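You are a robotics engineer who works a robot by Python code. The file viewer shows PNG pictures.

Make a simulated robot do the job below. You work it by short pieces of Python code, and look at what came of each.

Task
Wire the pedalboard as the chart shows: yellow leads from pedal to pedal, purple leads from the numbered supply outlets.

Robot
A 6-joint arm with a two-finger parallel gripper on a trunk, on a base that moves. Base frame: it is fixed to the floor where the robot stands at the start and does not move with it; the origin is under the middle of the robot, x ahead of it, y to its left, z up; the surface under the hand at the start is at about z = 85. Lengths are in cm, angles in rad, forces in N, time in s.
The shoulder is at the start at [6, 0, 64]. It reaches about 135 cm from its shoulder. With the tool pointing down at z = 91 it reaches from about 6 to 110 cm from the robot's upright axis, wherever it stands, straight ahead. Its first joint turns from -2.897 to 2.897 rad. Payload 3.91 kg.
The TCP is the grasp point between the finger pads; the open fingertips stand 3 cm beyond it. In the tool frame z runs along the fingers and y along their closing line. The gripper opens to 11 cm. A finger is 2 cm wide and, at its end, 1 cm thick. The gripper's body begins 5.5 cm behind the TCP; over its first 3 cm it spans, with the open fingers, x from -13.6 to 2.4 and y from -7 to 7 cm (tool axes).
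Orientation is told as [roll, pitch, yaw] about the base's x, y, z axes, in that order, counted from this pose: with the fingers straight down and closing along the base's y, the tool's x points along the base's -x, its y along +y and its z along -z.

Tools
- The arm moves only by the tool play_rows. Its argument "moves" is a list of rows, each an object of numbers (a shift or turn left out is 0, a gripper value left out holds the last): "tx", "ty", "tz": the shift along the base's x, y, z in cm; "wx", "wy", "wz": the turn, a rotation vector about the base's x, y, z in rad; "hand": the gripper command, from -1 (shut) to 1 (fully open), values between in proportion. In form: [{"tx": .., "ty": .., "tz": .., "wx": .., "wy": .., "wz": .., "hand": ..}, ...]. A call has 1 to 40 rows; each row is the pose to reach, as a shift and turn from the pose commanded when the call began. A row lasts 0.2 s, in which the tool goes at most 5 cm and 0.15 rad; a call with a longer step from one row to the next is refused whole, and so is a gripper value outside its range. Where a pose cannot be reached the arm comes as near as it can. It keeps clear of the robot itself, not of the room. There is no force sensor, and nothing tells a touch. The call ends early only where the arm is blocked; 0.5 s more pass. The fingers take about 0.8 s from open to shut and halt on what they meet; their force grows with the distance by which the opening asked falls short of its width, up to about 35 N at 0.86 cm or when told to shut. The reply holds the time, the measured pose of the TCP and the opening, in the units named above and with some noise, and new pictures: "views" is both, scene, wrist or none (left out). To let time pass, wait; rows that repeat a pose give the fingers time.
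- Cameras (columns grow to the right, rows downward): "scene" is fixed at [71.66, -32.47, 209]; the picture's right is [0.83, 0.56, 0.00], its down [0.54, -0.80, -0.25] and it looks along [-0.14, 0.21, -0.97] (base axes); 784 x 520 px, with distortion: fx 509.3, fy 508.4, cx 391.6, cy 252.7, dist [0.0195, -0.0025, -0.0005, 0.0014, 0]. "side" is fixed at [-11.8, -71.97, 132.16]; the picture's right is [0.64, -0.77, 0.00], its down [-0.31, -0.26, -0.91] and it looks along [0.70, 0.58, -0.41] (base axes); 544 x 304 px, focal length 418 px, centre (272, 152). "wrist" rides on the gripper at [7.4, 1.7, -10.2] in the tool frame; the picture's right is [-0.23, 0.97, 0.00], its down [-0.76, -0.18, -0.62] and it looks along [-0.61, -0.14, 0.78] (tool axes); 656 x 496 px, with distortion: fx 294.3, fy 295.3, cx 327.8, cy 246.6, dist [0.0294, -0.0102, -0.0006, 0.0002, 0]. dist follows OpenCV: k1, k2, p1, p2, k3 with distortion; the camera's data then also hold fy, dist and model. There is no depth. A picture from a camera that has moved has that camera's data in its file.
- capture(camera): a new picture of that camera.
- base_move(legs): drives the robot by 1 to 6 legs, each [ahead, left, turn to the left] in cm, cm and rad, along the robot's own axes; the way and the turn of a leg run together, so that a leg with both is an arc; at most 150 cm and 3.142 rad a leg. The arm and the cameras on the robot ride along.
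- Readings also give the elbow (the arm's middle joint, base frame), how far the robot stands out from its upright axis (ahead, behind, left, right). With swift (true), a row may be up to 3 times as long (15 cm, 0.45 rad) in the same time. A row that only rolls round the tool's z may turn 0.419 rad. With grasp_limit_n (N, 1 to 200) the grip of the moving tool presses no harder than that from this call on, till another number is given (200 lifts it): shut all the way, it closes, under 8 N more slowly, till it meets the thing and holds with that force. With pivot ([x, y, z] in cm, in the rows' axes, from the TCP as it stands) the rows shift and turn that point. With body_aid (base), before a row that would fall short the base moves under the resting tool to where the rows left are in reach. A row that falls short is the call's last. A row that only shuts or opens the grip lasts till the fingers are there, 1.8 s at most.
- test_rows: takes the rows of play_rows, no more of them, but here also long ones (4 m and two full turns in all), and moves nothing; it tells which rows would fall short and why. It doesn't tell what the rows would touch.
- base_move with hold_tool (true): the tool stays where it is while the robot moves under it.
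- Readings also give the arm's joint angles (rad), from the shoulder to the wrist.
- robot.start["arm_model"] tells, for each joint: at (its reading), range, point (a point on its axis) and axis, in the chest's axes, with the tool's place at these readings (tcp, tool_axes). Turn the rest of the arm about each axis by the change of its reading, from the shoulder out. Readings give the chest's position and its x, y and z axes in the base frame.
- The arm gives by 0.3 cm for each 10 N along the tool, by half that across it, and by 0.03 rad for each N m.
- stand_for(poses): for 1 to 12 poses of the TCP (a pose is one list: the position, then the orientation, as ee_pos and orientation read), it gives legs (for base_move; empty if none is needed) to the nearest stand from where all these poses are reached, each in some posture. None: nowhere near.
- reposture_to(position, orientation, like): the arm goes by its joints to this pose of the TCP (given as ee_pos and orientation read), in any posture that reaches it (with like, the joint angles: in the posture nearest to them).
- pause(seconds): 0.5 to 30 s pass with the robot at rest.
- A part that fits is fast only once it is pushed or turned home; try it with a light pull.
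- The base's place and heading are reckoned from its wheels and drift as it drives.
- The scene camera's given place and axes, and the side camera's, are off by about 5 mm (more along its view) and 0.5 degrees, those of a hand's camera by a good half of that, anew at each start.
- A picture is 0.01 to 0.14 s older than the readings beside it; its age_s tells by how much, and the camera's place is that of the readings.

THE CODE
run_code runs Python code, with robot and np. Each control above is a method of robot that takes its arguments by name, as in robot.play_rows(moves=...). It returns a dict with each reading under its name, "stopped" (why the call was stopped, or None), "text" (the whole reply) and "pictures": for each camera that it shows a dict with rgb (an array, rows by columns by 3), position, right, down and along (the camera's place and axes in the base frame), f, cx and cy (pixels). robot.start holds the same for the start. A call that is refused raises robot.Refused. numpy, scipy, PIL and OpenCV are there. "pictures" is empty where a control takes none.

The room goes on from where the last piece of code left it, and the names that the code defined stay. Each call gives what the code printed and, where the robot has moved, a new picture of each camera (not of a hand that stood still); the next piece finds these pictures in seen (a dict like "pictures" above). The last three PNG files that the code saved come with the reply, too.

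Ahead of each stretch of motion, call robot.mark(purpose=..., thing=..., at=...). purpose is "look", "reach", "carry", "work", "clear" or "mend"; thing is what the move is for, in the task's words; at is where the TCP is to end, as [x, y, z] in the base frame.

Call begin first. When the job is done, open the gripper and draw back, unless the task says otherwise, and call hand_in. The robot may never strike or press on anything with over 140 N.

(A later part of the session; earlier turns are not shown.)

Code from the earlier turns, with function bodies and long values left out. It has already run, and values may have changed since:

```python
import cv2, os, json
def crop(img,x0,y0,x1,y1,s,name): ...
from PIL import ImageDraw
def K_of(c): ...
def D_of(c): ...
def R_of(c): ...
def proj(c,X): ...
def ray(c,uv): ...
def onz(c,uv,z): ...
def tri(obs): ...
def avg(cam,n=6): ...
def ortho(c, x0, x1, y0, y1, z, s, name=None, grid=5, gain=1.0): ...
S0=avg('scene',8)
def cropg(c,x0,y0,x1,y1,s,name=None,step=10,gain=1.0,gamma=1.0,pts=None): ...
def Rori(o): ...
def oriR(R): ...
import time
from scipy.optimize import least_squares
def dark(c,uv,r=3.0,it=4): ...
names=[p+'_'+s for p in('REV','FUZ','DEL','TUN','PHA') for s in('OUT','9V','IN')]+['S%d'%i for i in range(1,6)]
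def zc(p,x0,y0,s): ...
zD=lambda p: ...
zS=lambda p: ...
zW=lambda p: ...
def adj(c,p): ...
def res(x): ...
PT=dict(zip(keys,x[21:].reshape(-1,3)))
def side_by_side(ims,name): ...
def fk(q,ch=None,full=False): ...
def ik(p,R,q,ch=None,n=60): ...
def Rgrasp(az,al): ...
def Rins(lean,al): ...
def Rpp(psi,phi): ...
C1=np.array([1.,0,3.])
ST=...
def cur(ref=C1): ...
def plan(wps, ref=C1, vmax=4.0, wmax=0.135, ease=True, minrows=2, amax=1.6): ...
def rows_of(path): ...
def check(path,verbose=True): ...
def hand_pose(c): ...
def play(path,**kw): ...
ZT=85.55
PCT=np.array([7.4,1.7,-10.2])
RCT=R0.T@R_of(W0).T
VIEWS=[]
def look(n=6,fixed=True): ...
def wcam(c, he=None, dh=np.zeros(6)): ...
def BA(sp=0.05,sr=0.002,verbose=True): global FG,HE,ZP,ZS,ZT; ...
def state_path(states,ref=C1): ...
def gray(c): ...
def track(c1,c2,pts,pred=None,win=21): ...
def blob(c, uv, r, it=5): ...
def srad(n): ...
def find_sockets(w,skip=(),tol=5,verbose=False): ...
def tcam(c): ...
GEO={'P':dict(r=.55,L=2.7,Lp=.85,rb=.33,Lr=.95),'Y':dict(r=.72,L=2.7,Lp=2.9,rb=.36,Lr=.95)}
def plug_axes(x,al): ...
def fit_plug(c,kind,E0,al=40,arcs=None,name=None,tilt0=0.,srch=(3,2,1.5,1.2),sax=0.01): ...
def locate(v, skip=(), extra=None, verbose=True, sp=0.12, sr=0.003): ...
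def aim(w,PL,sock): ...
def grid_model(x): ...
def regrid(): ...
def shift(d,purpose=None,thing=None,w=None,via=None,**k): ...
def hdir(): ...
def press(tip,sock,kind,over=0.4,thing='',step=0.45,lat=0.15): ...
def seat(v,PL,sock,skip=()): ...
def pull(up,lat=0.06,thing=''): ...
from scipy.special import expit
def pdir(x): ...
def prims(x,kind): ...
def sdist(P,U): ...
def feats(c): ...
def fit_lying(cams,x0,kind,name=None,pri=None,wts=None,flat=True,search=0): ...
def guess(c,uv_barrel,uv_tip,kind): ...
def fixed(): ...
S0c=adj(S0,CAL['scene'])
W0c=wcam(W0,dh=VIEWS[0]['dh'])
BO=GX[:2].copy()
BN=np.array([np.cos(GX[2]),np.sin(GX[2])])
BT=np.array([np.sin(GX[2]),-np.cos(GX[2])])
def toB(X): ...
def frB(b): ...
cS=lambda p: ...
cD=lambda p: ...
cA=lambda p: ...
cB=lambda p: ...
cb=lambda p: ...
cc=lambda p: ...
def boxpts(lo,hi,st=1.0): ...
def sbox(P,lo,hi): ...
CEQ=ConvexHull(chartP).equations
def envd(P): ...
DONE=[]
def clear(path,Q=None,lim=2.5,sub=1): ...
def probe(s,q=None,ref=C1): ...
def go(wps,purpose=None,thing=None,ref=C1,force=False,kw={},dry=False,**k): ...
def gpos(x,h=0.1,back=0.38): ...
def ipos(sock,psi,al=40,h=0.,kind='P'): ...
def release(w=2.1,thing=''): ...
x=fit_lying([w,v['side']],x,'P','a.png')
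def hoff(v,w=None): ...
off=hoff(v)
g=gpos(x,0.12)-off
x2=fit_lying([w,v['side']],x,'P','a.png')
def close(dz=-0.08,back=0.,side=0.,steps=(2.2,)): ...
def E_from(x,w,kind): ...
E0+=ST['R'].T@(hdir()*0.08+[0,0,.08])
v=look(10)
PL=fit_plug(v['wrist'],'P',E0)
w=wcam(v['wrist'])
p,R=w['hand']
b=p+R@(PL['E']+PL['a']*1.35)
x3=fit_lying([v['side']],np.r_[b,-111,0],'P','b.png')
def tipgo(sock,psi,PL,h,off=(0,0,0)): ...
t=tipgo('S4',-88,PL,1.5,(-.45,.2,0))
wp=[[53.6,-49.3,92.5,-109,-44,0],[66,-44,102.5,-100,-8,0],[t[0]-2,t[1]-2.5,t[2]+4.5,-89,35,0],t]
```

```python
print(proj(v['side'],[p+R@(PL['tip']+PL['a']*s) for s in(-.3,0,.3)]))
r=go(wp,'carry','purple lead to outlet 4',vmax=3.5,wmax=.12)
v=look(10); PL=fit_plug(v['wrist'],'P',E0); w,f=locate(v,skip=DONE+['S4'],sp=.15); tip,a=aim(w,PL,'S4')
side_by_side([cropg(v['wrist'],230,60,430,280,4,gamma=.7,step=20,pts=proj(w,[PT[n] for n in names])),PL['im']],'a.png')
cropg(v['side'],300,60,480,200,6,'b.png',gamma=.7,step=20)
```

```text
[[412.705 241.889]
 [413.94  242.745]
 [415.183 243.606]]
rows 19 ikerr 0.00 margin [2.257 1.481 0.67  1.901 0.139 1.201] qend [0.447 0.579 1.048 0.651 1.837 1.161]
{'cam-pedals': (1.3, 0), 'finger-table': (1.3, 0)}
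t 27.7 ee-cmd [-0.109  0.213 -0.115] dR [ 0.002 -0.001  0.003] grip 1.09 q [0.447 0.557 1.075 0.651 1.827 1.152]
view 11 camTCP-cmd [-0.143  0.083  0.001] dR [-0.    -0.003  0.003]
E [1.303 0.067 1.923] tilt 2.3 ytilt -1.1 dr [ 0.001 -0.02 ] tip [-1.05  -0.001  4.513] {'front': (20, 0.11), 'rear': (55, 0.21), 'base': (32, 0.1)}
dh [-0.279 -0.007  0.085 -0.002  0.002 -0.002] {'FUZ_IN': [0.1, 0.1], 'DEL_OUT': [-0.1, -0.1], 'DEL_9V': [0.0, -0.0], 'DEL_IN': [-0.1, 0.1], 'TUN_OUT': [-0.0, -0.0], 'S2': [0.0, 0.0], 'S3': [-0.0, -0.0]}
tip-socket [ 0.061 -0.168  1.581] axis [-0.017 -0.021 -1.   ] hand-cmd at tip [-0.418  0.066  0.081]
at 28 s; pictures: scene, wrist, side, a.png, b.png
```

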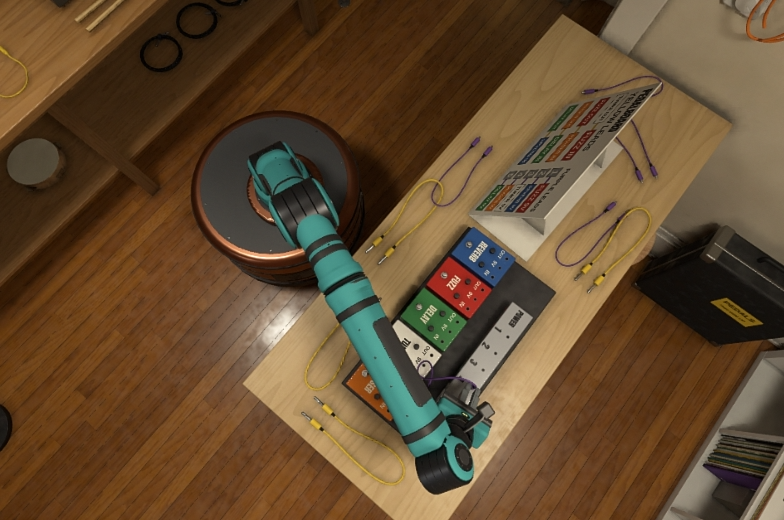

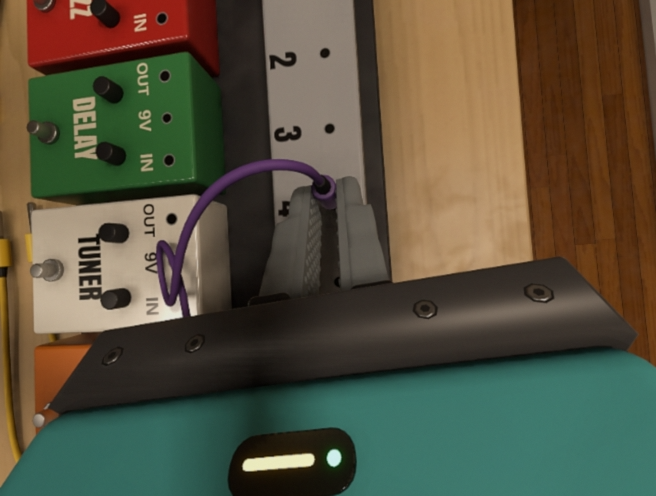

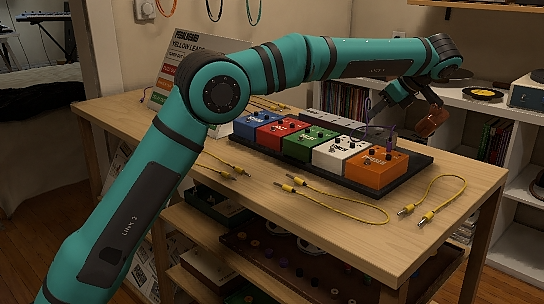

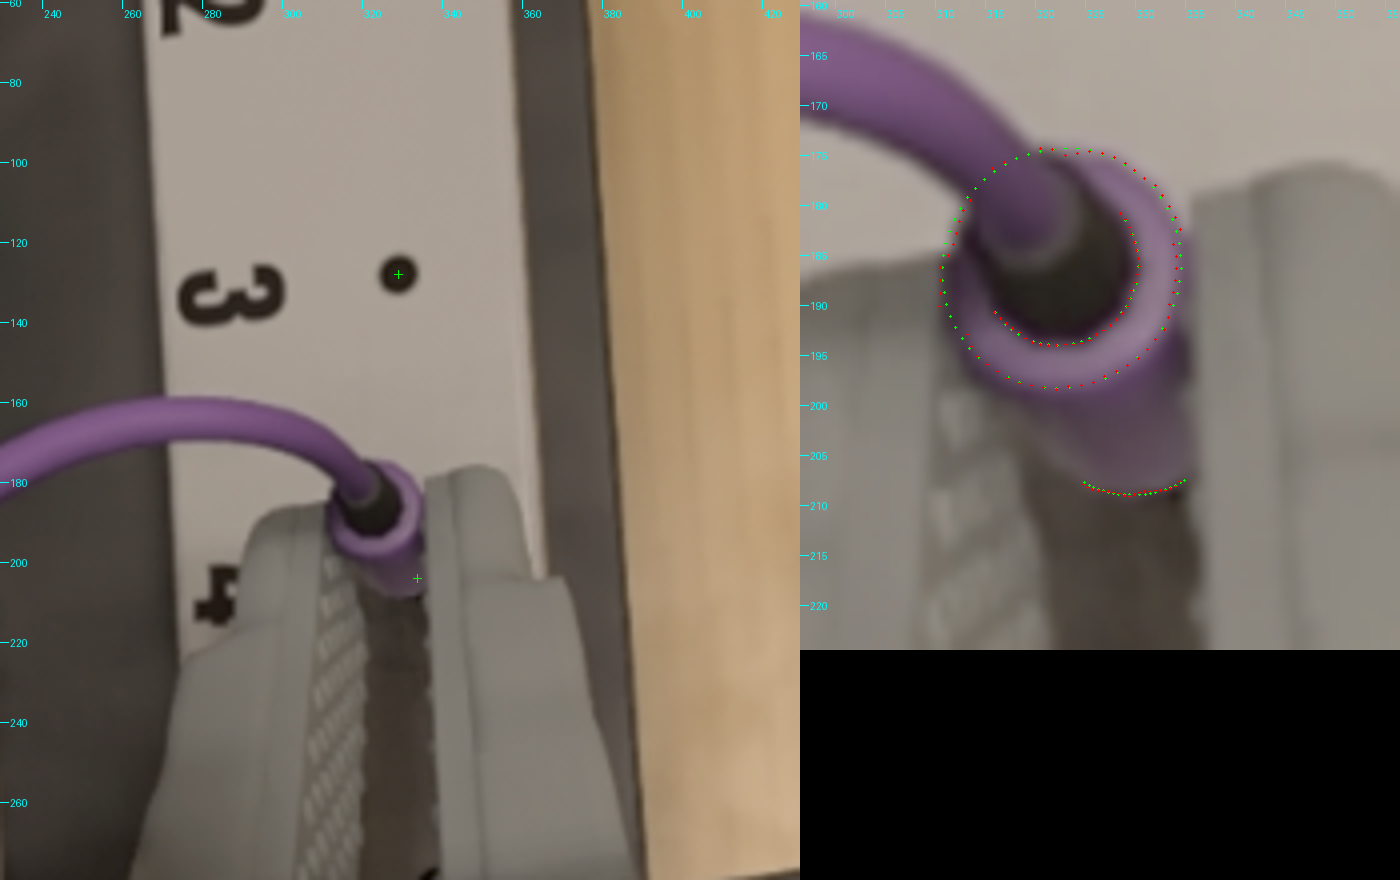

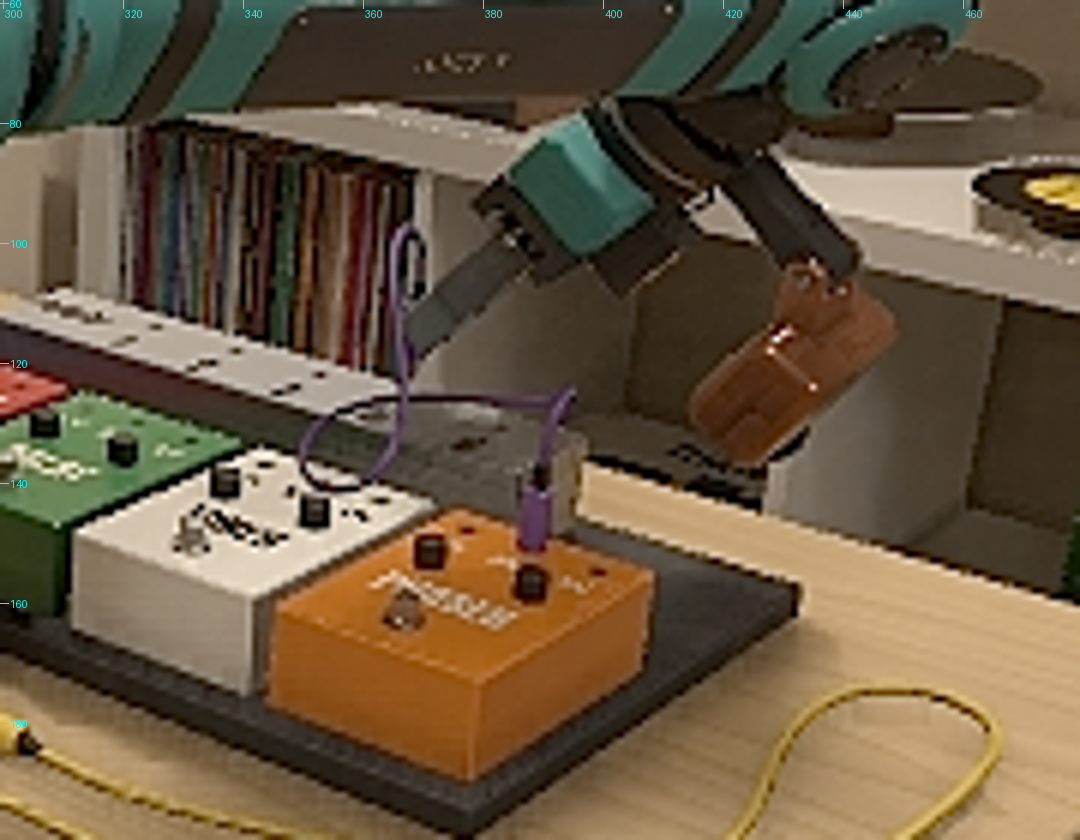

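```python
cropg(v['wrist'],130,140,350,340,5,'a.png',gamma=.7,step=20)
cropg(v['scene'],395,340,495,420,10,'b.png',gamma=.7,step=10)
cropg(v['side'],340,90,405,155,14,'c.png',gamma=.6,step=5)
```

```text
at 28 s; pictures: a.png, b.png, c.png
```

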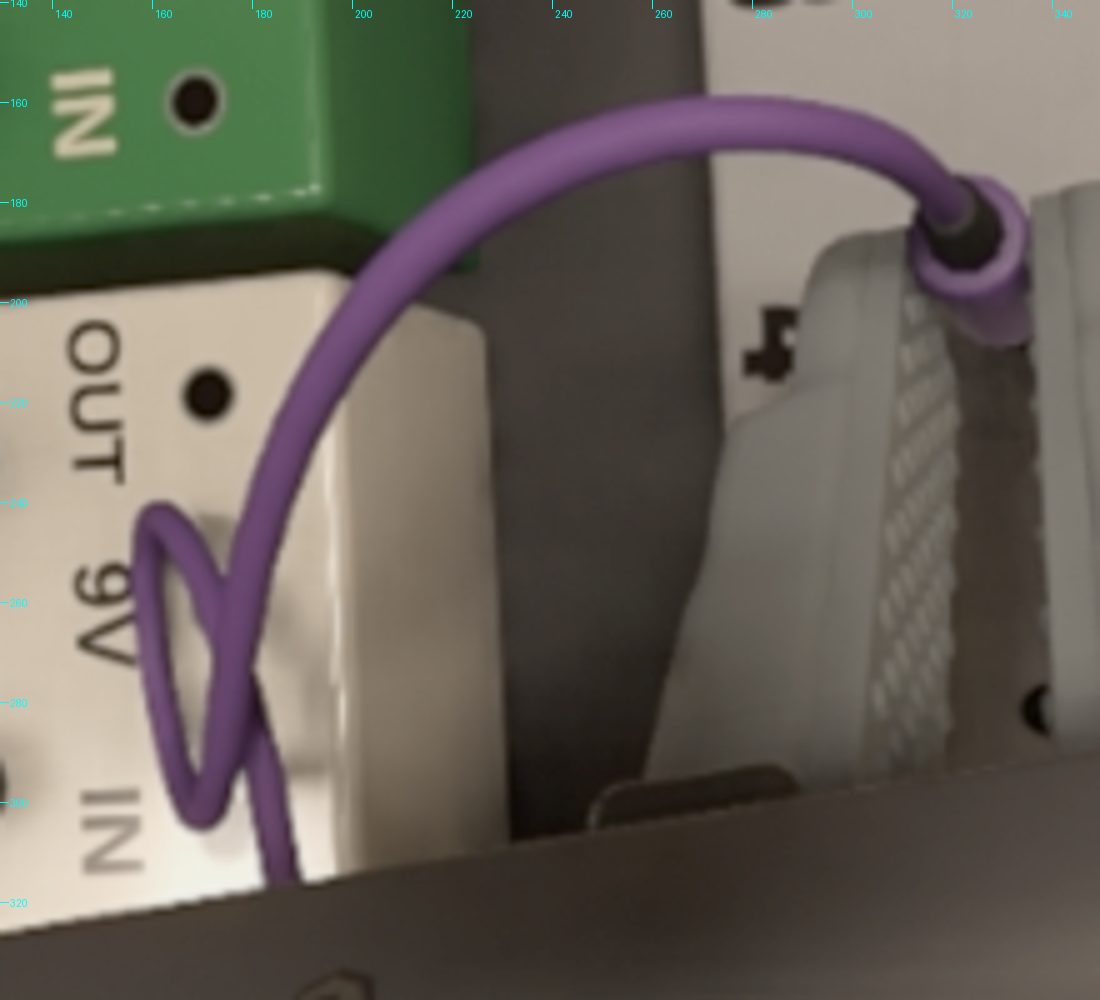

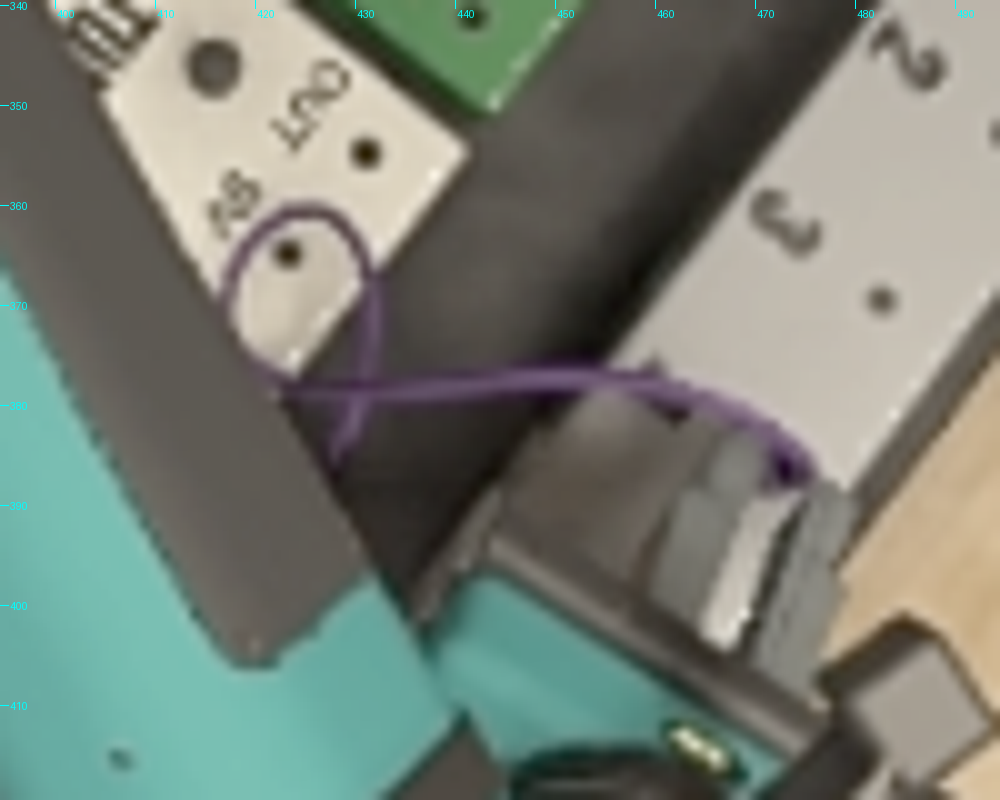

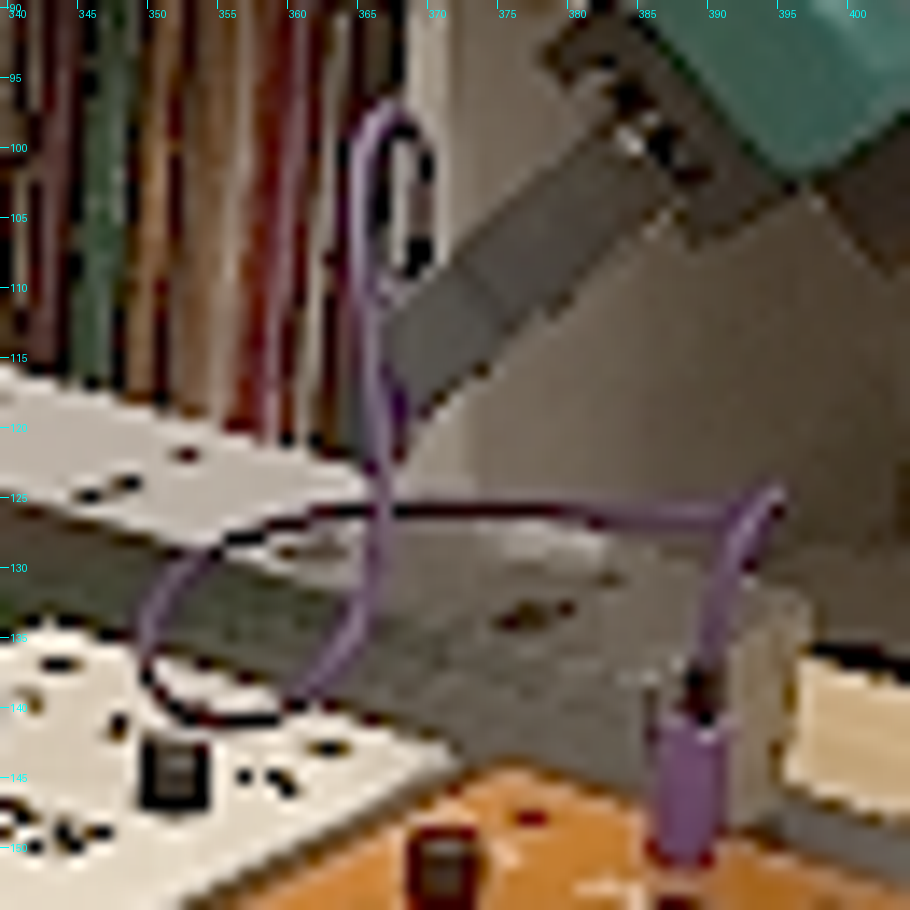

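```python
import shutil, sys, importlib
print(sys.version, os.cpu_count(), [(t,shutil.which(t)) for t in('gcc','cc','g++','clang')])
import scipy; print(scipy.__version__, np.__version__, cv2.__version__)
for m in('numba','matplotlib'):
    print(m, importlib.util.find_spec(m) is not None)
```

```text
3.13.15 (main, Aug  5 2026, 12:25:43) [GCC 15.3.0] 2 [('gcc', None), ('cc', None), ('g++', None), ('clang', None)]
1.16.1 2.3.5 4.12.0
numba False
matplotlib False
at 28 s; pictures: none, as the robot has not moved
```

```python
from scipy.interpolate import splprep, splev
def spl(P,n=200):
    P=np.array(P,float); tck,u=splprep(P.T,s=0,k=3); Q=np.array(splev(np.linspace(0,1,2000),tck)).T
    s=np.r_[0,np.cumsum(np.linalg.norm(np.diff(Q,axis=0),axis=1))]; t=np.linspace(0,s[-1],n)
    return np.stack([np.interp(t,s,Q[:,k]) for k in range(Q.shape[1])],1),s[-1]
def fromW(pts): return onz(W0c,np.array([zW(p) for p in pts]),ZT+.25)
def fromO(pts):  # pixels of the first top-view map
    X=np.array([[105-(v+.5)/11,75-(u+.5)/11,85.5] for u,v in pts]); return onz(S0c,proj(S0,X),ZT+.25)
TR={}
TR['P1']=fromW([(215,235),(300,222),(400,184),(490,154),(565,146),(630,165),(658,215),(640,272),(580,310),(490,329),(370,332),(243,335)])
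TR['Y1']=fromW([(777,297),(690,316),(590,328),(490,346),(400,375),(350,412),(343,462),(380,498),(440,505),(520,482),(600,443),(700,403),(778,390)])
TR['Y2']=fromO([(857,616),(800,609),(750,614),(700,619),(660,612),(637,583),(652,553),(700,542),(760,550),(815,565),(863,572)])
TR['Y3']=fromO([(1367,451),(1374,400),(1384,330),(1386,270),(1372,236),(1347,226),(1320,240),(1310,285),(1316,340),(1325,400),(1322,448)])
TR['Y4']=fromO([(611,56),(560,44),(510,28),(450,17),(405,24),(385,53),(400,81),(440,92),(500,91),(555,91),(603,99)])
TR['P2']=fromO([(500,556),(550,563),(600,572),(650,574),(686,563),(698,542),(682,516),(640,506),(590,509),(545,513),(502,510)])
TR['P3']=fromO([(454,140),(500,157),(550,180),(600,195),(638,191),(653,167),(640,138),(600,120),(550,115),(505,108),(464,98)])
for k,P in TR.items(): print(k,round(spl(P)[1],1))
ortho(S0c,60,110,5,80,86,16,'a.png')
```

```text
P1 39.9
Y1 45.0
Y2 44.7
Y3 45.0
Y4 44.7
P2 39.2
P3 40.3
at 28 s; pictures: a.png
```

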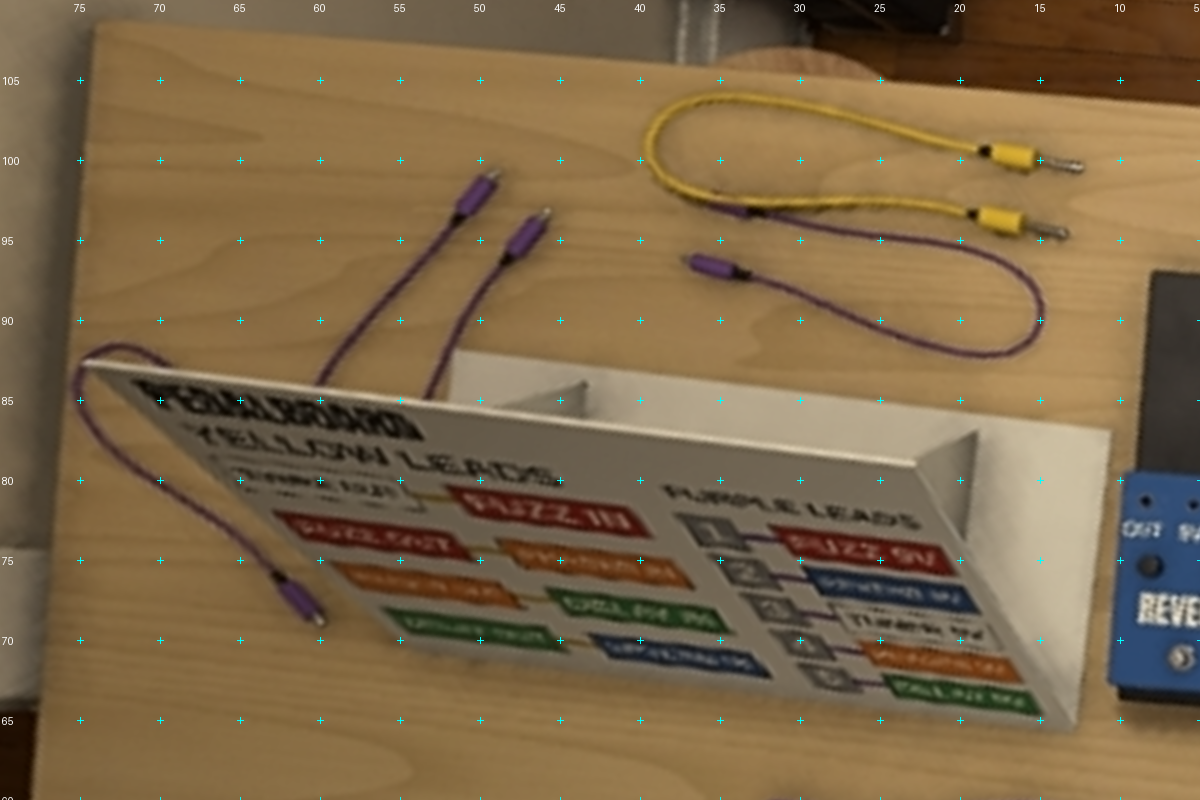

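```python
import copy
RB=np.array([[*BN,0],[*BT,0],[0,0,1.]]).T; OB=np.r_[BO,0.]
def mkbox(R,o,lo,hi): lo=np.array(lo,float);hi=np.array(hi,float); return (R,o+R@((lo+hi)/2),(hi-lo)/2)
def env_boxes(skip=()):
    B=[mkbox(RB,OB,(-30.6,-97,ZT-3.5),(25.5,39.6,ZT)),mkbox(RB,OB,(-12.3,-24.7,80),(14.4,24.7,86.95)),mkbox(RB,OB,(-11.2,-23.9,80),(1.8,23.9,ZP)),mkbox(RB,OB,(7.05,-14.9,80),(13,14.9,ZP))]
    for n,t in [(-4.0,i*9.755+s*2.2) for i in range(-2,3) for s in(-1,1)]+[(-9.0,i*9.755) for i in range(-2,3)]: B.append(mkbox(RB,OB,(n-.65,t-.65,88),(n+.65,t+.65,ZP+1.3)))
    for n in DONE:
        if n not in skip: B.append(mkbox(np.eye(3),PT[n],(-.45,-.45,-2),(.45,.45,5)))
    return B
def hand_boxes(p,R,w):
    w=max(w,1.1)/2
    return [mkbox(R,p,(-1,w,-6),(1,w+1.2,3)),mkbox(R,p,(-1,-w-1.2,-6),(1,-w,3)),mkbox(R,p,(-2.4,-7.3,-11),(2.4,7.3,-6.3)),mkbox(R,p,(-13.3,-3.2,-12.5),(-9.3,4,-5.8)),mkbox(R@RCT,p+R@PCT,(-1.2,-1.2,-2.6),(1.2,1.2,0))]
class Rod:
    def __init__(s,kind,pts,Lg=5.,gj=.7,wp=None,mu=.6):
        g=GEO[kind]; s.kind=kind; L=40. if kind=='P' else 45.; n=int(L/1.15); Q,_=spl(pts,n+1)
        pl=np.array([g['Lr'],g['L'],g['Lp']]); a=Q[0]-Q[1]; a/=np.linalg.norm(a); b=Q[-1]-Q[-2]; b/=np.linalg.norm(b); cs=np.cumsum(pl)
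        s.x=np.r_[(Q[0]+cs[:,None]*a)[::-1],Q,Q[-1]+cs[:,None]*b]; s.l=np.r_[pl[::-1],[L/n]*n,pl]; s.L=L; N=len(s.x)
        wp=wp or (20 if kind=='P' else 35); s.m=np.r_[0.05*wp,.5*wp,.4*wp,.05*wp,[L/n]*(n-1),.05*wp,.4*wp,.5*wp,.05*wp]
        s.r=np.r_[.25,g['r'],g['r'],[.22]*(n+1),g['r'],g['r'],.25]; s.x[:,2]=np.maximum(s.x[:,2],ZT+s.r)
        s.kb=np.ones(N-2)*Lg**3/(L/n); s.kb[[0,1,-1,-2]]*=30; s.kb[[2,-3]]*=2; s.kt=gj*Lg**3/L; s.mu=mu
        s.fix=[None,None]; s.tw=0.; s.tw0=None; s.Nf=None
        s.D=np.kron(np.diff(np.eye(N),axis=0),np.eye(3)).reshape(N-1,3,3*N); s.socks=[]
        ii=np.arange(N); s.far=np.abs(ii[:,None]-ii[None])>3
    def holo(s,t):
        r=np.array([.37,.53,.763]); u=r-(t@r)[:,None]*t; u/=np.linalg.norm(u,axis=1,keepdims=True)
        a,b,ua=t[:-1],t[1:],u[:-1]; Pu=ua-((ua*b).sum(1)/(1+(a*b).sum(1)))[:,None]*(a+b)
        m=np.arctan2((np.cross(Pu,u[1:])*b).sum(1),(Pu*u[1:]).sum(1))
        an=lambda i,d: np.arctan2(np.cross(u[i],d)@t[i],u[i]@d)
        return an(-1,s.fix[1][2])-an(0,s.fix[0][2])+m.sum()
    def step(s,boxes,nstat,it=8,mx=.3):
        x=s.x; N=len(x); g=GEO[s.kind]; x0=x.copy(); free=np.ones(N,bool)
        for k,idx in((0,[0,1,2,3]),(1,[-1,-2,-3,-4])):
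            if s.fix[k] is not None:
                E,a,d=s.fix[k]; x[idx]=E+np.array([g['L']+g['Lp'],g['L'],0,-g['Lr']])[:,None]*a; free[idx]=False
        fi=np.repeat(free,3); Rb=np.array([b[0] for b in boxes]); cb=np.array([b[1] for b in boxes]); hb=np.array([b[2] for b in boxes]); ar=np.arange(N)
        for _ in range(it):
            e=np.diff(x,axis=0); le=np.linalg.norm(e,axis=1); t=e/le[:,None]; Pp=np.eye(3)-t[:,:,None]*t[:,None]
            ks=3000.; Js=np.einsum('ij,ijk->ik',t,s.D); rs=le-s.l; G=ks*Js.T@rs; H=ks*Js.T@Js
            Jt=(Pp/le[:,None,None])@s.D; Jg=(Jt*np.sqrt(np.clip(ks*rs,0,200)*le)[:,None,None]).reshape(-1,3*N); H+=Jg.T@Jg
            sk=np.sqrt(s.kb); Jb=(np.diff(Jt,axis=0)*sk[:,None,None]).reshape(-1,3*N); G+=Jb.T@(np.diff(t,axis=0)*sk[:,None]).ravel(); H+=Jb.T@Jb
            G[2::3]+=s.m
            if s.fix[0] is not None and s.fix[1] is not None:
                h=s.holo(t)
                if s.tw0 is None: s.tw0=h-s.tw
                s.tw+=(h-s.tw0-s.tw+np.pi)%(2*np.pi)-np.pi
                kbv=2*np.cross(t[:-1],t[1:])/(1+(t[:-1]*t[1:]).sum(1))[:,None]; ge=np.zeros((N-1,3)); ge[:-1]+=kbv/2; ge[1:]+=kbv/2
                Jw=np.einsum('ij,ijk->k',ge/le[:,None],s.D); G+=s.kt*s.tw*Jw; H+=s.kt*np.outer(Jw,Jw)
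            q=np.einsum('bnj,bjk->bnk',x[None]-cb[:,None],Rb); d=np.abs(q)-hb[:,None]; dp=np.maximum(d,0); o=np.linalg.norm(dp,axis=2); ins=o==0
            nl=np.where(ins[...,None],np.eye(3)[d.argmax(2)],dp/np.maximum(o,1e-9)[...,None])*np.sign(q); dist=np.where(ins,d.max(2),o); nw=np.einsum('bnk,bjk->bnj',nl,Rb)
            dc=x@CEQ[:,:3].T+CEQ[:,3]; dc[:,CEQ[:,2]<-.9]=-99; dist=np.r_[dc.max(1)[None],dist]; nw=np.r_[CEQ[dc.argmax(1),:3][None],nw]
            kc=300.; z=(s.r+.05-dist)/.03; f=kc*.03*np.logaddexp(0,z); kk=kc*expit(z+2)
            Gn=-(f[...,None]*nw).sum(0); Hn=np.einsum('bn,bni,bnj->nij',kk,nw,nw)
            fs=f[:nstat+1]; j=fs.argmax(0); Nn=np.minimum(fs[j,ar],3*s.m+6); nn=nw[j,ar]; Pt=np.eye(3)-nn[:,:,None]*nn[:,None]; dt=np.einsum('nij,nj->ni',Pt,x-x0)
            kf=s.mu*Nn/np.maximum(np.linalg.norm(dt,axis=1),.02 if _ else .25); Gn+=kf[:,None]*dt; Hn+=kf[:,None,None]*Pt
            dd=x[:,None]-x[None]; dl=np.linalg.norm(dd,axis=2)+1e-9; pe=np.where(s.far,np.maximum(.95-dl,0),0)
            if pe.any(): un=dd/dl[...,None]; Gn-=200*(pe[...,None]*un).sum(1); Hn+=300*np.einsum('nm,nmi,nmj->nij',pe>0,un,un)
            G+=Gn.ravel(); H4=H.reshape(N,3,N,3); H4[ar,:,ar,:]+=Hn+np.eye(3)*.25
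            dx=-np.linalg.solve(H[np.ix_(fi,fi)],G[fi]).reshape(-1,3); m=np.linalg.norm(dx,axis=1).max(); x[free]+=dx*min(1,mx/m)
            if m<.01: break
        return m
    def hold(s,k,st,E,al=40):
        R=Rpp(st[3],st[4]); p=st[:3]-R@C1; a,e1,e2=plug_axes(np.zeros(5),al); s.fix[k]=(p+R@E,R@a,-R@e1)
    def follow(s,states,k=None,E=np.array([1.3,0,1.95]),al=40,ds=.5,rec=None,settle=25,hand=True):
        S=np.array(states,float); env=env_boxes(s.socks)
        for a,b in zip(S[:-1],S[1:]):
            n=int(np.ceil(max(np.linalg.norm(b[:3]-a[:3]),np.hypot(*(b-a)[3:5])/6,1e-3)/ds))
            for i in range(1,n+1):
                st=a+(b-a)*i/n
                if k is not None: s.hold(k,st,E,al)
                R=Rpp(st[3],st[4]); bx=env+(hand_boxes(st[:3]-R@C1,R,st[5]) if hand else []); s.step(bx,len(env))
            if rec is not None: rec.append(s.x.copy())
        for i in range(settle):
            if s.step(bx,len(env))<.01: break
    def rest(s,n=30):
        env=env_boxes(s.socks)
        for i in range(n):
            if s.step(env,len(env))<.01: break
    def endpose(s,k):
        a,b=(s.x[1],s.x[2]) if k==0 else (s.x[-2],s.x[-3]); d=(a-b)/np.linalg.norm(a-b)
        return np.r_[(a+b)/2,np.degrees(np.arctan2(d[1],d[0])),np.degrees(np.arcsin(d[2]))]
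    def copy(s): c=copy.copy(s); c.x=s.x.copy(); c.fix=list(s.fix); c.socks=list(s.socks); return c
def draw3(c,curves,box,sc,cols=None):
    im=cropg(c,*box,sc,gamma=.75,step=0); dr=ImageDraw.Draw(im); cols=cols or [(0,255,0),(0,255,255),(255,0,0),(255,255,255),(255,0,255),(0,0,255)]
    for i,X in enumerate(curves): dr.line([tuple(q) for q in (proj(c,X)-box[:2]+.5)*sc],fill=cols[i%len(cols)],width=2)
    return im
def states_between(i0,i1): pass
def spath(s0,wps,**k):
    keep=dict(ST); ST.update(p=np.array(s0[:3])-Rpp(s0[3],s0[4])@C1,R=Rpp(s0[3],s0[4]),psi=s0[3],phi=s0[4],w=s0[5])
    P=plan(wps,**k); ST.update(keep); return [np.array(s0,float)]+[v for p,R,v in P]
def replay(**kw):
    D=DONE[:]; DONE.clear()
    rod=Rod('P',TR['P1'],**kw); rod.rest(5); out=[]
    s0=[45.65,-48.33,85.3,-98.5,-50,0]; s1=ipos('PHA_9V',-185)
    rod.follow(spath(s0,[[46.3,-47.2,92.5,-102,-44,0],[57,-41,101.5,-145,-5,0],[72.5,-35,98.6,-185,40,0]]),0); out.append(rod.x.copy()); print(rod.endpose(1))
    rod.follow([[72.5,-35,98.6,-185,40,0],s1],0); rod.socks=['PHA_9V']; DONE.extend(D); rod.rest(); out.append(rod.x.copy()); e=rod.endpose(1); print(e)
    s2=np.r_[gpos(e),e[3],-50,0]; s3=np.array([53.6,-49.5,85.3,-110,-50,0]); rod.follow([s2,s3],1,hand=False)
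    rod.follow(spath(s3,wp),1); print('twist',np.degrees(rod.tw)); out.append(rod.x.copy()); return rod,out
t0=time.time(); R1=[replay(Lg=L_) for L_ in(5,7.5)]; print(time.time()-t0)
vv=VIEWS[11]
side_by_side([draw3(vv['scene'],[o[2] for r_,o in R1],(370,320,500,430),6),draw3(vv['side'],[o[2] for r_,o in R1],(320,80,430,180),7)],'a.png')
side_by_side([draw3(VIEWS[8]['scene'],[o[1] for r_,o in R1],(260,340,430,430),5),draw3(VIEWS[4]['side'],[o[0] for r_,o in R1],(320,100,440,260),4)],'b.png')
```

```text
[ 49.744 -49.119  85.802 -94.921   0.745]
[ 49.711 -49.121  85.803 -95.811   0.744]
twist 73.92864392234624
[  49.365  -48.908   85.802 -124.731    1.355]
[  49.355  -48.921   85.802 -124.638    1.152]
twist -75.97980935571363
6.471062183380127
at 28 s; pictures: a.png, b.png
```

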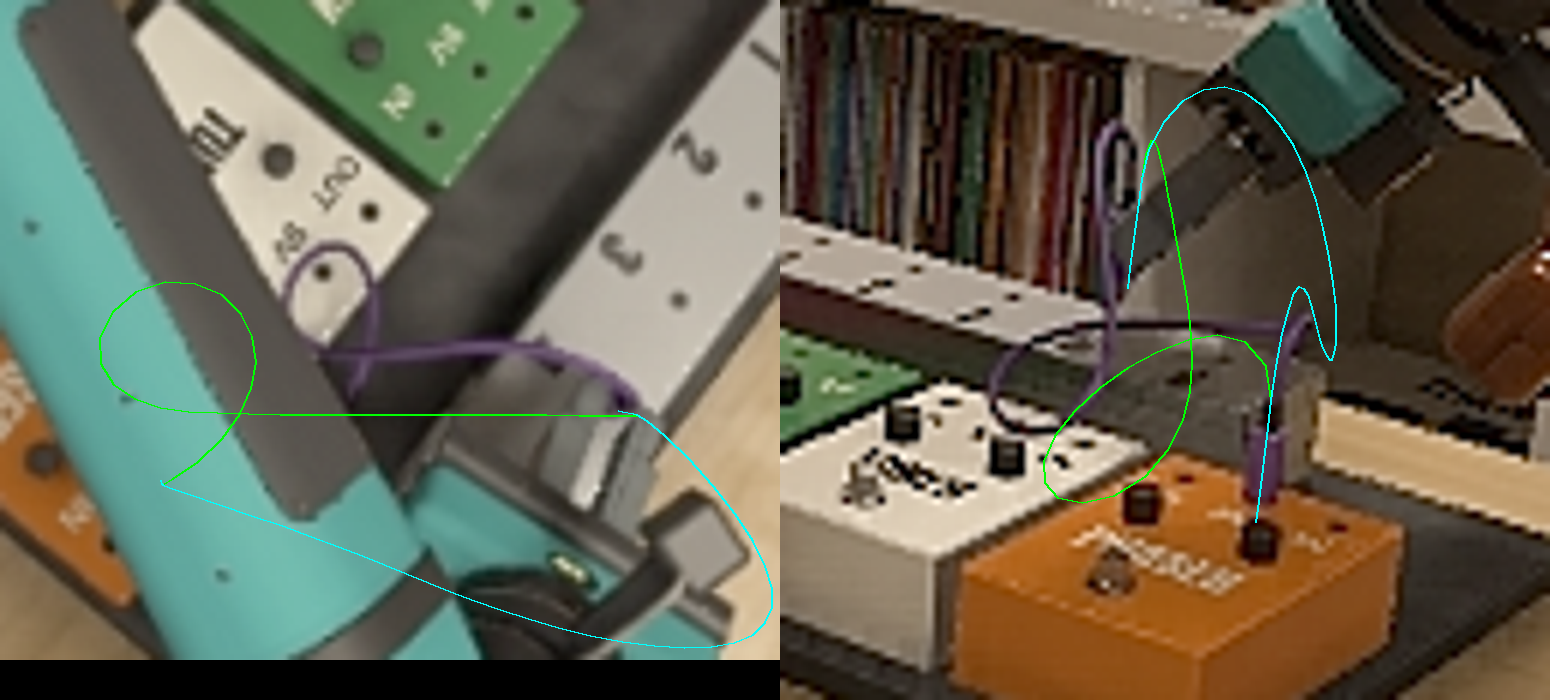

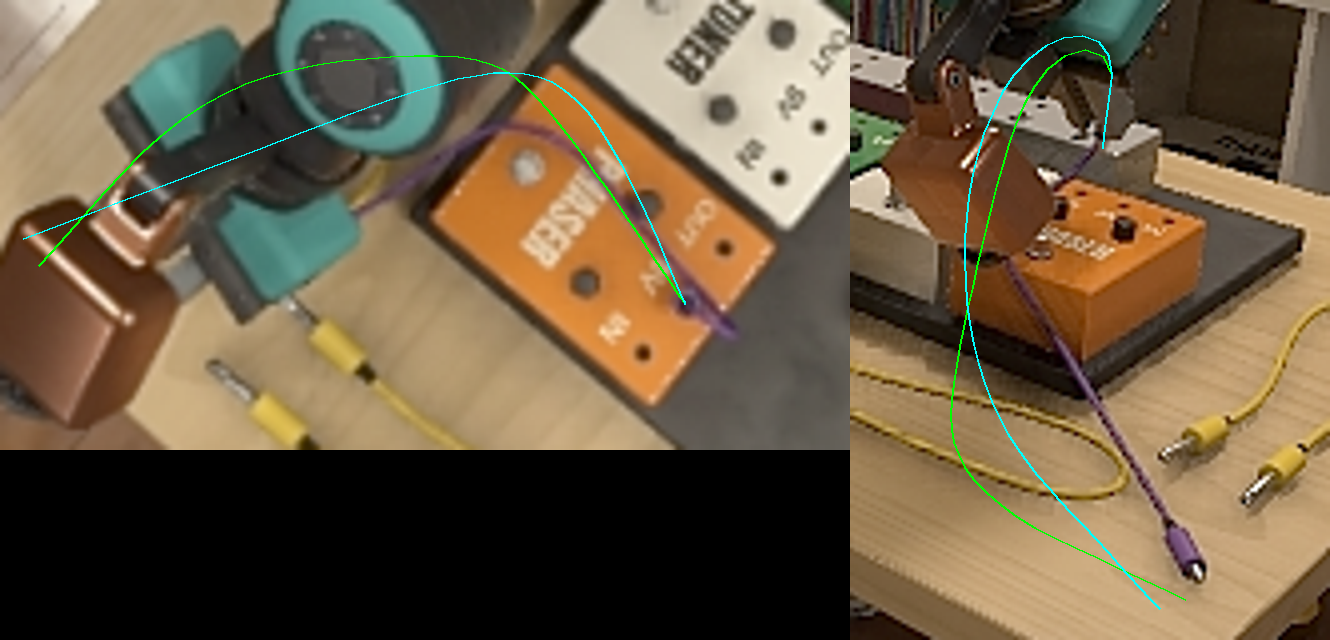

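```python
import inspect, textwrap
def holo(s,t):
    r=np.array([.37,.53,.763]); u=r-(t@r)[:,None]*t; u/=np.linalg.norm(u,axis=1,keepdims=True)
    a,b,ua=t[:-1],t[1:],u[:-1]; Pu=ua-((ua*b).sum(1)/(1+(a*b).sum(1)))[:,None]*(a+b)
    m=np.arctan2((np.cross(Pu,u[1:])*b).sum(1),(Pu*u[1:]).sum(1))
    an=lambda i,d: np.arctan2(np.cross(u[i],d)@t[i],u[i]@d)
    ds=[]
    for k,i in((0,0),(1,-1)):
        if s.fix[k] is not None: d=s.fix[k][2]
        else: d=s.dir[k]-(s.dir[k]@t[i])*t[i]; d/=np.linalg.norm(d)
        s.dir[k]=d; ds.append(d)
    return an(-1,ds[1])-an(0,ds[0])+m.sum()
def rstep(s,boxes,nstat,it=8,mx=.3):
    x=s.x; N=len(x); g=GEO[s.kind]; x0=x.copy(); free=np.ones(N,bool)
    if not hasattr(s,'dir'): s.dir=[np.array([0,0,1.]),np.array([0,0,1.])]
    s.dir=list(s.dir)
    for k,idx in((0,[0,1,2,3]),(1,[-1,-2,-3,-4])):
        if s.fix[k] is not None:
            E,a,d=s.fix[k]; x[idx]=E+np.array([g['L']+g['Lp'],g['L'],0,-g['Lr']])[:,None]*a; free[idx]=False
    fi=np.repeat(free,3); Rb=np.array([b[0] for b in boxes]); cb=np.array([b[1] for b in boxes]); hb=np.array([b[2] for b in boxes]); ar=np.arange(N)
    anyfree=[k for k in(0,1) if s.fix[k] is None]
    for _ in range(it):
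        e=np.diff(x,axis=0); le=np.linalg.norm(e,axis=1); t=e/le[:,None]; Pp=np.eye(3)-t[:,:,None]*t[:,None]
        ks=3000.; Js=np.einsum('ij,ijk->ik',t,s.D); rs=le-s.l; G=ks*Js.T@rs; H=ks*Js.T@Js
        Jt=(Pp/le[:,None,None])@s.D; Jg=(Jt*np.sqrt(np.clip(ks*rs,0,200)*le)[:,None,None]).reshape(-1,3*N); H+=Jg.T@Jg
        sk=np.sqrt(s.kb); Jb=(np.diff(Jt,axis=0)*sk[:,None,None]).reshape(-1,3*N); G+=Jb.T@(np.diff(t,axis=0)*sk[:,None]).ravel(); H+=Jb.T@Jb
        G[2::3]+=s.m
        h=holo(s,t)
        if s.tw0 is None or getattr(s,'rebase',False): s.tw0=h-s.tw; s.rebase=False
        s.tw+=(h-s.tw0-s.tw+np.pi)%(2*np.pi)-np.pi
        if anyfree:
            on=all(x[1 if k==0 else -2,2]<ZP+1 and s.Nf is not None and s.Nf[[1,2] if k==0 else [-2,-3]].sum()>3 for k in anyfree)
            lim=ROLL if on else 0.; tw=np.clip(s.tw,-lim,lim); s.tw0+=s.tw-tw; s.tw=tw
        kbv=2*np.cross(t[:-1],t[1:])/(1+(t[:-1]*t[1:]).sum(1))[:,None]; ge=np.zeros((N-1,3)); ge[:-1]+=kbv/2; ge[1:]+=kbv/2
        Jw=np.einsum('ij,ijk->k',ge/le[:,None],s.D); G+=s.kt*s.tw*Jw; H+=s.kt*np.outer(Jw,Jw)
        q=np.einsum('bnj,bjk->bnk',x[None]-cb[:,None],Rb); d=np.abs(q)-hb[:,None]; dp=np.maximum(d,0); o=np.linalg.norm(dp,axis=2); ins=o==0
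        nl=np.where(ins[...,None],np.eye(3)[d.argmax(2)],dp/np.maximum(o,1e-9)[...,None])*np.sign(q); dist=np.where(ins,d.max(2),o); nw=np.einsum('bnk,bjk->bnj',nl,Rb)
        dc=x@CEQ[:,:3].T+CEQ[:,3]; dc[:,CEQ[:,2]<-.9]=-99; dist=np.r_[dc.max(1)[None],dist]; nw=np.r_[CEQ[dc.argmax(1),:3][None],nw]
        kc=300.; z=(s.r+.05-dist)/.03; f=kc*.03*np.logaddexp(0,z); kk=kc*expit(z+2)
        Gn=-(f[...,None]*nw).sum(0); Hn=np.einsum('bn,bni,bnj->nij',kk,nw,nw)
        fs=f[:nstat+1]; j=fs.argmax(0); Nn=np.minimum(fs[j,ar],3*s.m+6); s.Nf=Nn; nn=nw[j,ar]; Pt=np.eye(3)-nn[:,:,None]*nn[:,None]; dt=np.einsum('nij,nj->ni',Pt,x-x0)
        kf=s.mu*Nn/np.maximum(np.linalg.norm(dt,axis=1),.02 if _ else .25); Gn+=kf[:,None]*dt; Hn+=kf[:,None,None]*Pt
        dd=x[:,None]-x[None]; dl=np.linalg.norm(dd,axis=2)+1e-9; pe=np.where(s.far,np.maximum(.95-dl,0),0)
        if pe.any(): un=dd/dl[...,None]; Gn-=200*(pe[...,None]*un).sum(1); Hn+=300*np.einsum('nm,nmi,nmj->nij',pe>0,un,un)
        G+=Gn.ravel(); H4=H.reshape(N,3,N,3); H4[ar,:,ar,:]+=Hn+np.eye(3)*.25
        dx=-np.linalg.solve(H[np.ix_(fi,fi)],G[fi]).reshape(-1,3); m=np.linalg.norm(dx,axis=1).max(); x[free]+=dx*min(1,mx/m)
        if m<.01: break
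    return m
Rod.step=rstep
def rhold(s,k,st,E,al=40):
    if s.fix[k] is None: s.rebase=True
    R=Rpp(st[3],st[4]); p=st[:3]-R@C1; a,e1,e2=plug_axes(np.zeros(5),al); s.fix[k]=(p+R@E,R@a,-R@e1)
Rod.hold=rhold
ROLL=10.
t0=time.time(); R1=[replay(Lg=a,gj=b) for a,b in((4,.7),(5.5,.7),(4,2.),(5.5,2.))]; print(time.time()-t0)
def showrep(R1):
    side_by_side([draw3(vv['scene'],[o[2] for r_,o in R1],(370,320,500,430),5),draw3(vv['side'],[o[2] for r_,o in R1],(320,80,430,180),5)],'a.png')
    side_by_side([draw3(VIEWS[8]['scene'],[o[1] for r_,o in R1],(260,340,430,430),4),draw3(VIEWS[4]['side'],[o[0] for r_,o in R1],(320,100,440,260),3)],'b.png')
showrep(R1)
```

```text
[ 49.778 -49.154  85.803 -98.667   0.562]
[ 49.773 -49.161  85.803 -96.866   0.555]
twist -235.93218200449812
[ 49.706 -49.179  85.8   -99.41    0.996]
[  49.648  -49.176   85.8   -102.692    0.979]
twist 310.83700866042483
[ 49.773 -49.154  85.803 -99.439   0.553]
[ 49.768 -49.158  85.803 -97.786   0.54 ]
twist -168.0227869944625
[  49.717  -49.156   85.803 -101.643    0.715]
[  49.684  -49.172   85.804 -100.58     0.67 ]
twist 121.2022187057284
13.840461015701294
at 28 s; pictures: a.png, b.png
```

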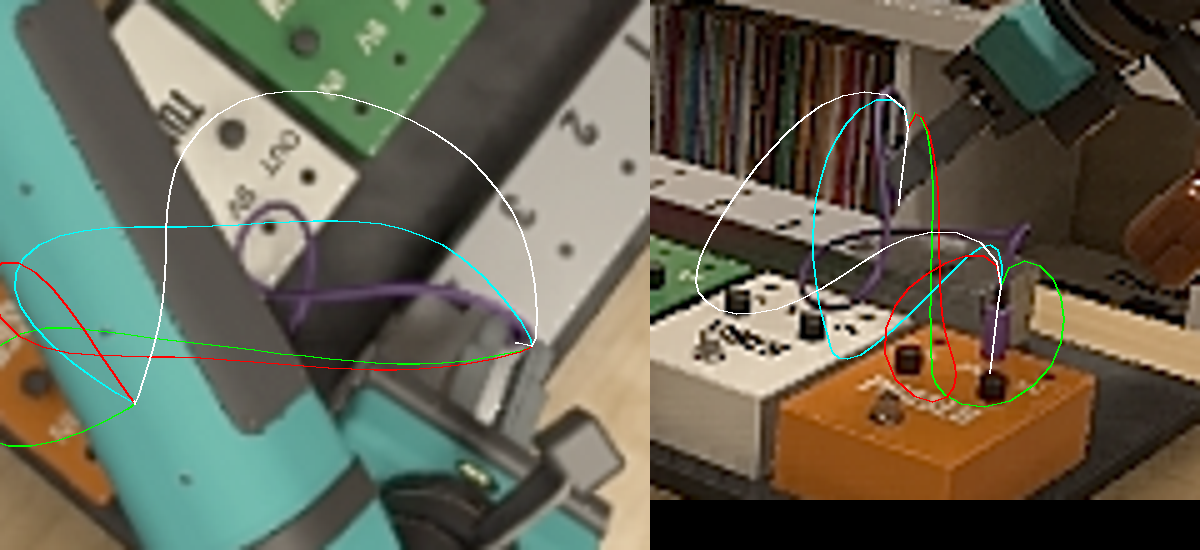

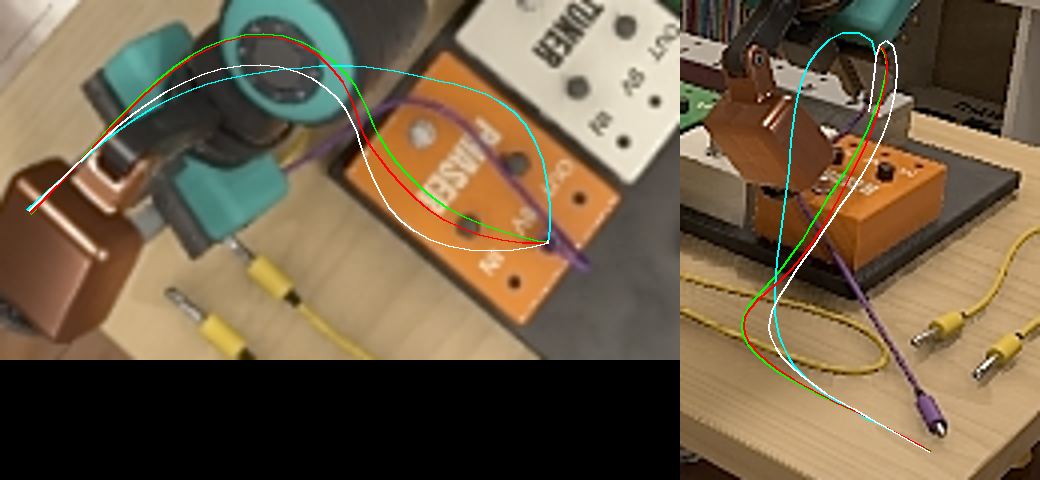

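```python
s=R1[0][0].copy()
def tt(x): e=np.diff(x,axis=0); le=np.linalg.norm(e,axis=1); return e/le[:,None],le
t,le=tt(s.x); h0=holo(s,t)
kbv=2*np.cross(t[:-1],t[1:])/(1+(t[:-1]*t[1:]).sum(1))[:,None]; ge=np.zeros((len(t),3)); ge[:-1]+=kbv/2; ge[1:]+=kbv/2
Jw=np.einsum('ij,ijk->k',ge/le[:,None],s.D)
for i in(20,31,47,64):
    x_=s.x.copy(); x_.ravel()[i]+=1e-5; print((holo(s,tt(x_)[0])-h0)/1e-5,Jw[i])
```

```text
0.025575597550897552 0.0255756339463589
-0.0017162832044448348 -0.0017161975714567526
-0.006766174998062978 -0.006765643672594246
0.013062060899571291 0.013062013657165646
at 28 s; pictures: none, as the robot has not moved
```

```python
vv=VIEWS[11]; w=vv['w']; p,R=w['hand']
pD=[zc(q,340,90,14) for q in[(703,668),(720,590),(745,525),(775,495),(735,515),(640,518),(500,512),(380,510),(270,528),(190,565),(150,630),(160,690),(215,721),(290,710),(345,650),(375,570),(380,470),(372,330),(360,200),(372,125),(395,108),(418,150),(415,245)]]
pS=[zc(q,395,340,10) for q in[(335,462),(360,400),(377,320),(362,250),(330,212),(295,207),(250,243),(226,300),(245,355),(300,390),(400,388),(500,380),(600,378),(700,400),(780,437),(800,460)]]
pW=[zc(q,130,140,5) for q in[(285,880),(260,740),(218,610),(190,545),(160,513),(147,580),(160,700),(185,800),(205,815),(230,700),(250,560),(305,400),(395,265),(520,172),(650,128),(760,122),(870,150),(940,203)]]
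A=PT['PHA_9V']+[0,0,3.65]; Bp=p+R@(PL['E']-PL['a']*.95)
init=spl([A,A+[.5,0,2],[78,-32,97.5],[78,-27,96],[76,-23.8,94],[74.5,-26,93],[76.5,-28,95],[81,-24,100],[85,-22.5,102.5],Bp+[0,0,2],Bp],35)[0]
def dpoly(U,P):
    a=P[:-1]; d=P[1:]-a; t=np.clip(((U[:,None]-a)*d).sum(2)/(d*d).sum(1),0,1); return np.linalg.norm(U[:,None]-a-t[...,None]*d,axis=2).min(1)
def res(x,k):
    X=np.r_[[A],x.reshape(-1,3),[Bp]]; Xe=np.r_[[A-[0,0,1.18]],X,[Bp-[0,0,1.18]]]
    r=[(np.linalg.norm(np.diff(X,axis=0),axis=1)-40/34)*15,np.diff(Xe,3,axis=0).ravel()*k]
    for c,P,s_ in((vv['side'],pD,1.),(vv['scene'],pS,1.),(w,pW,.25)):
        U=proj(c,X); r.append(dpoly(np.array(P),U)*s_)
    r.append(dpoly(proj(vv['side'],X),np.array(pD))*.5); return np.concatenate(r)
x=init[1:-1].ravel()
for k in(10,4): s=least_squares(res,x,args=(k,),max_nfev=40); x=s.x
XO=np.r_[[A],x.reshape(-1,3),[Bp]]; print(s.cost,np.linalg.norm(np.diff(XO,axis=0),axis=1).sum()); print(XO[::3].round(1).tolist())
def from_shape(X,Lg,M,gj=1.):
    rod=Rod('P',X,Lg=Lg,gj=gj); rod.socks=['PHA_9V']; rod.fix=[(PT['PHA_9V']+[0,0,2.7],np.array([0,0,-1.]),np.array([-1.,.087,0])),None]
    rod.fix[1]=(p+R@PL['E'],R@PL['a'],-R@plug_axes(np.zeros(5),40)[1]); rod.tw=M/gj; return rod
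for Lg in(3.5,4.5,5.5,7):
    row=[]
    for M in(0,2,4,6,8):
        rod=from_shape(XO,Lg,M); rod.rest(40); row.append('%.1f(%.1f)'%(np.sqrt((np.linalg.norm(rod.x[3:-3]-XO,axis=1)**2).mean()),rod.tw))
    print(Lg,row)
side_by_side([draw3(vv['scene'],[XO],(370,320,500,430),4),draw3(vv['side'],[XO],(320,80,430,180),4)],'a.png')
```

```text
20.455245785763978 39.69589453812942
[[75.1, -35.3, 95.3], [77.6, -34.9, 97.3], [79.9, -32.9, 96.0], [79.3, -29.6, 95.4], [78.3, -26.2, 94.9], [76.2, -24.3, 93.1], [75.0, -26.7, 91.8], [77.0, -28.2, 94.0], [79.2, -26.9, 96.4], [81.4, -25.2, 98.6], [84.1, -23.7, 100.3], [86.9, -23.4, 98.8]]
3.5 ['3.2(2.1)', '3.0(3.3)', '3.0(4.6)', '3.0(6.1)', '2.9(7.6)']
4.5 ['2.1(1.8)', '2.1(3.7)', '2.0(5.0)', '6.7(2.8)', '6.6(4.3)']
5.5 ['5.8(0.2)', '6.4(-0.6)', '6.5(1.3)', '6.4(2.6)', '6.6(3.3)']
7 ['1.7(2.1)', '6.3(-0.5)', '6.2(1.1)', '6.2(2.0)', '7.1(1.2)']
at 28 s; pictures: a.png
```

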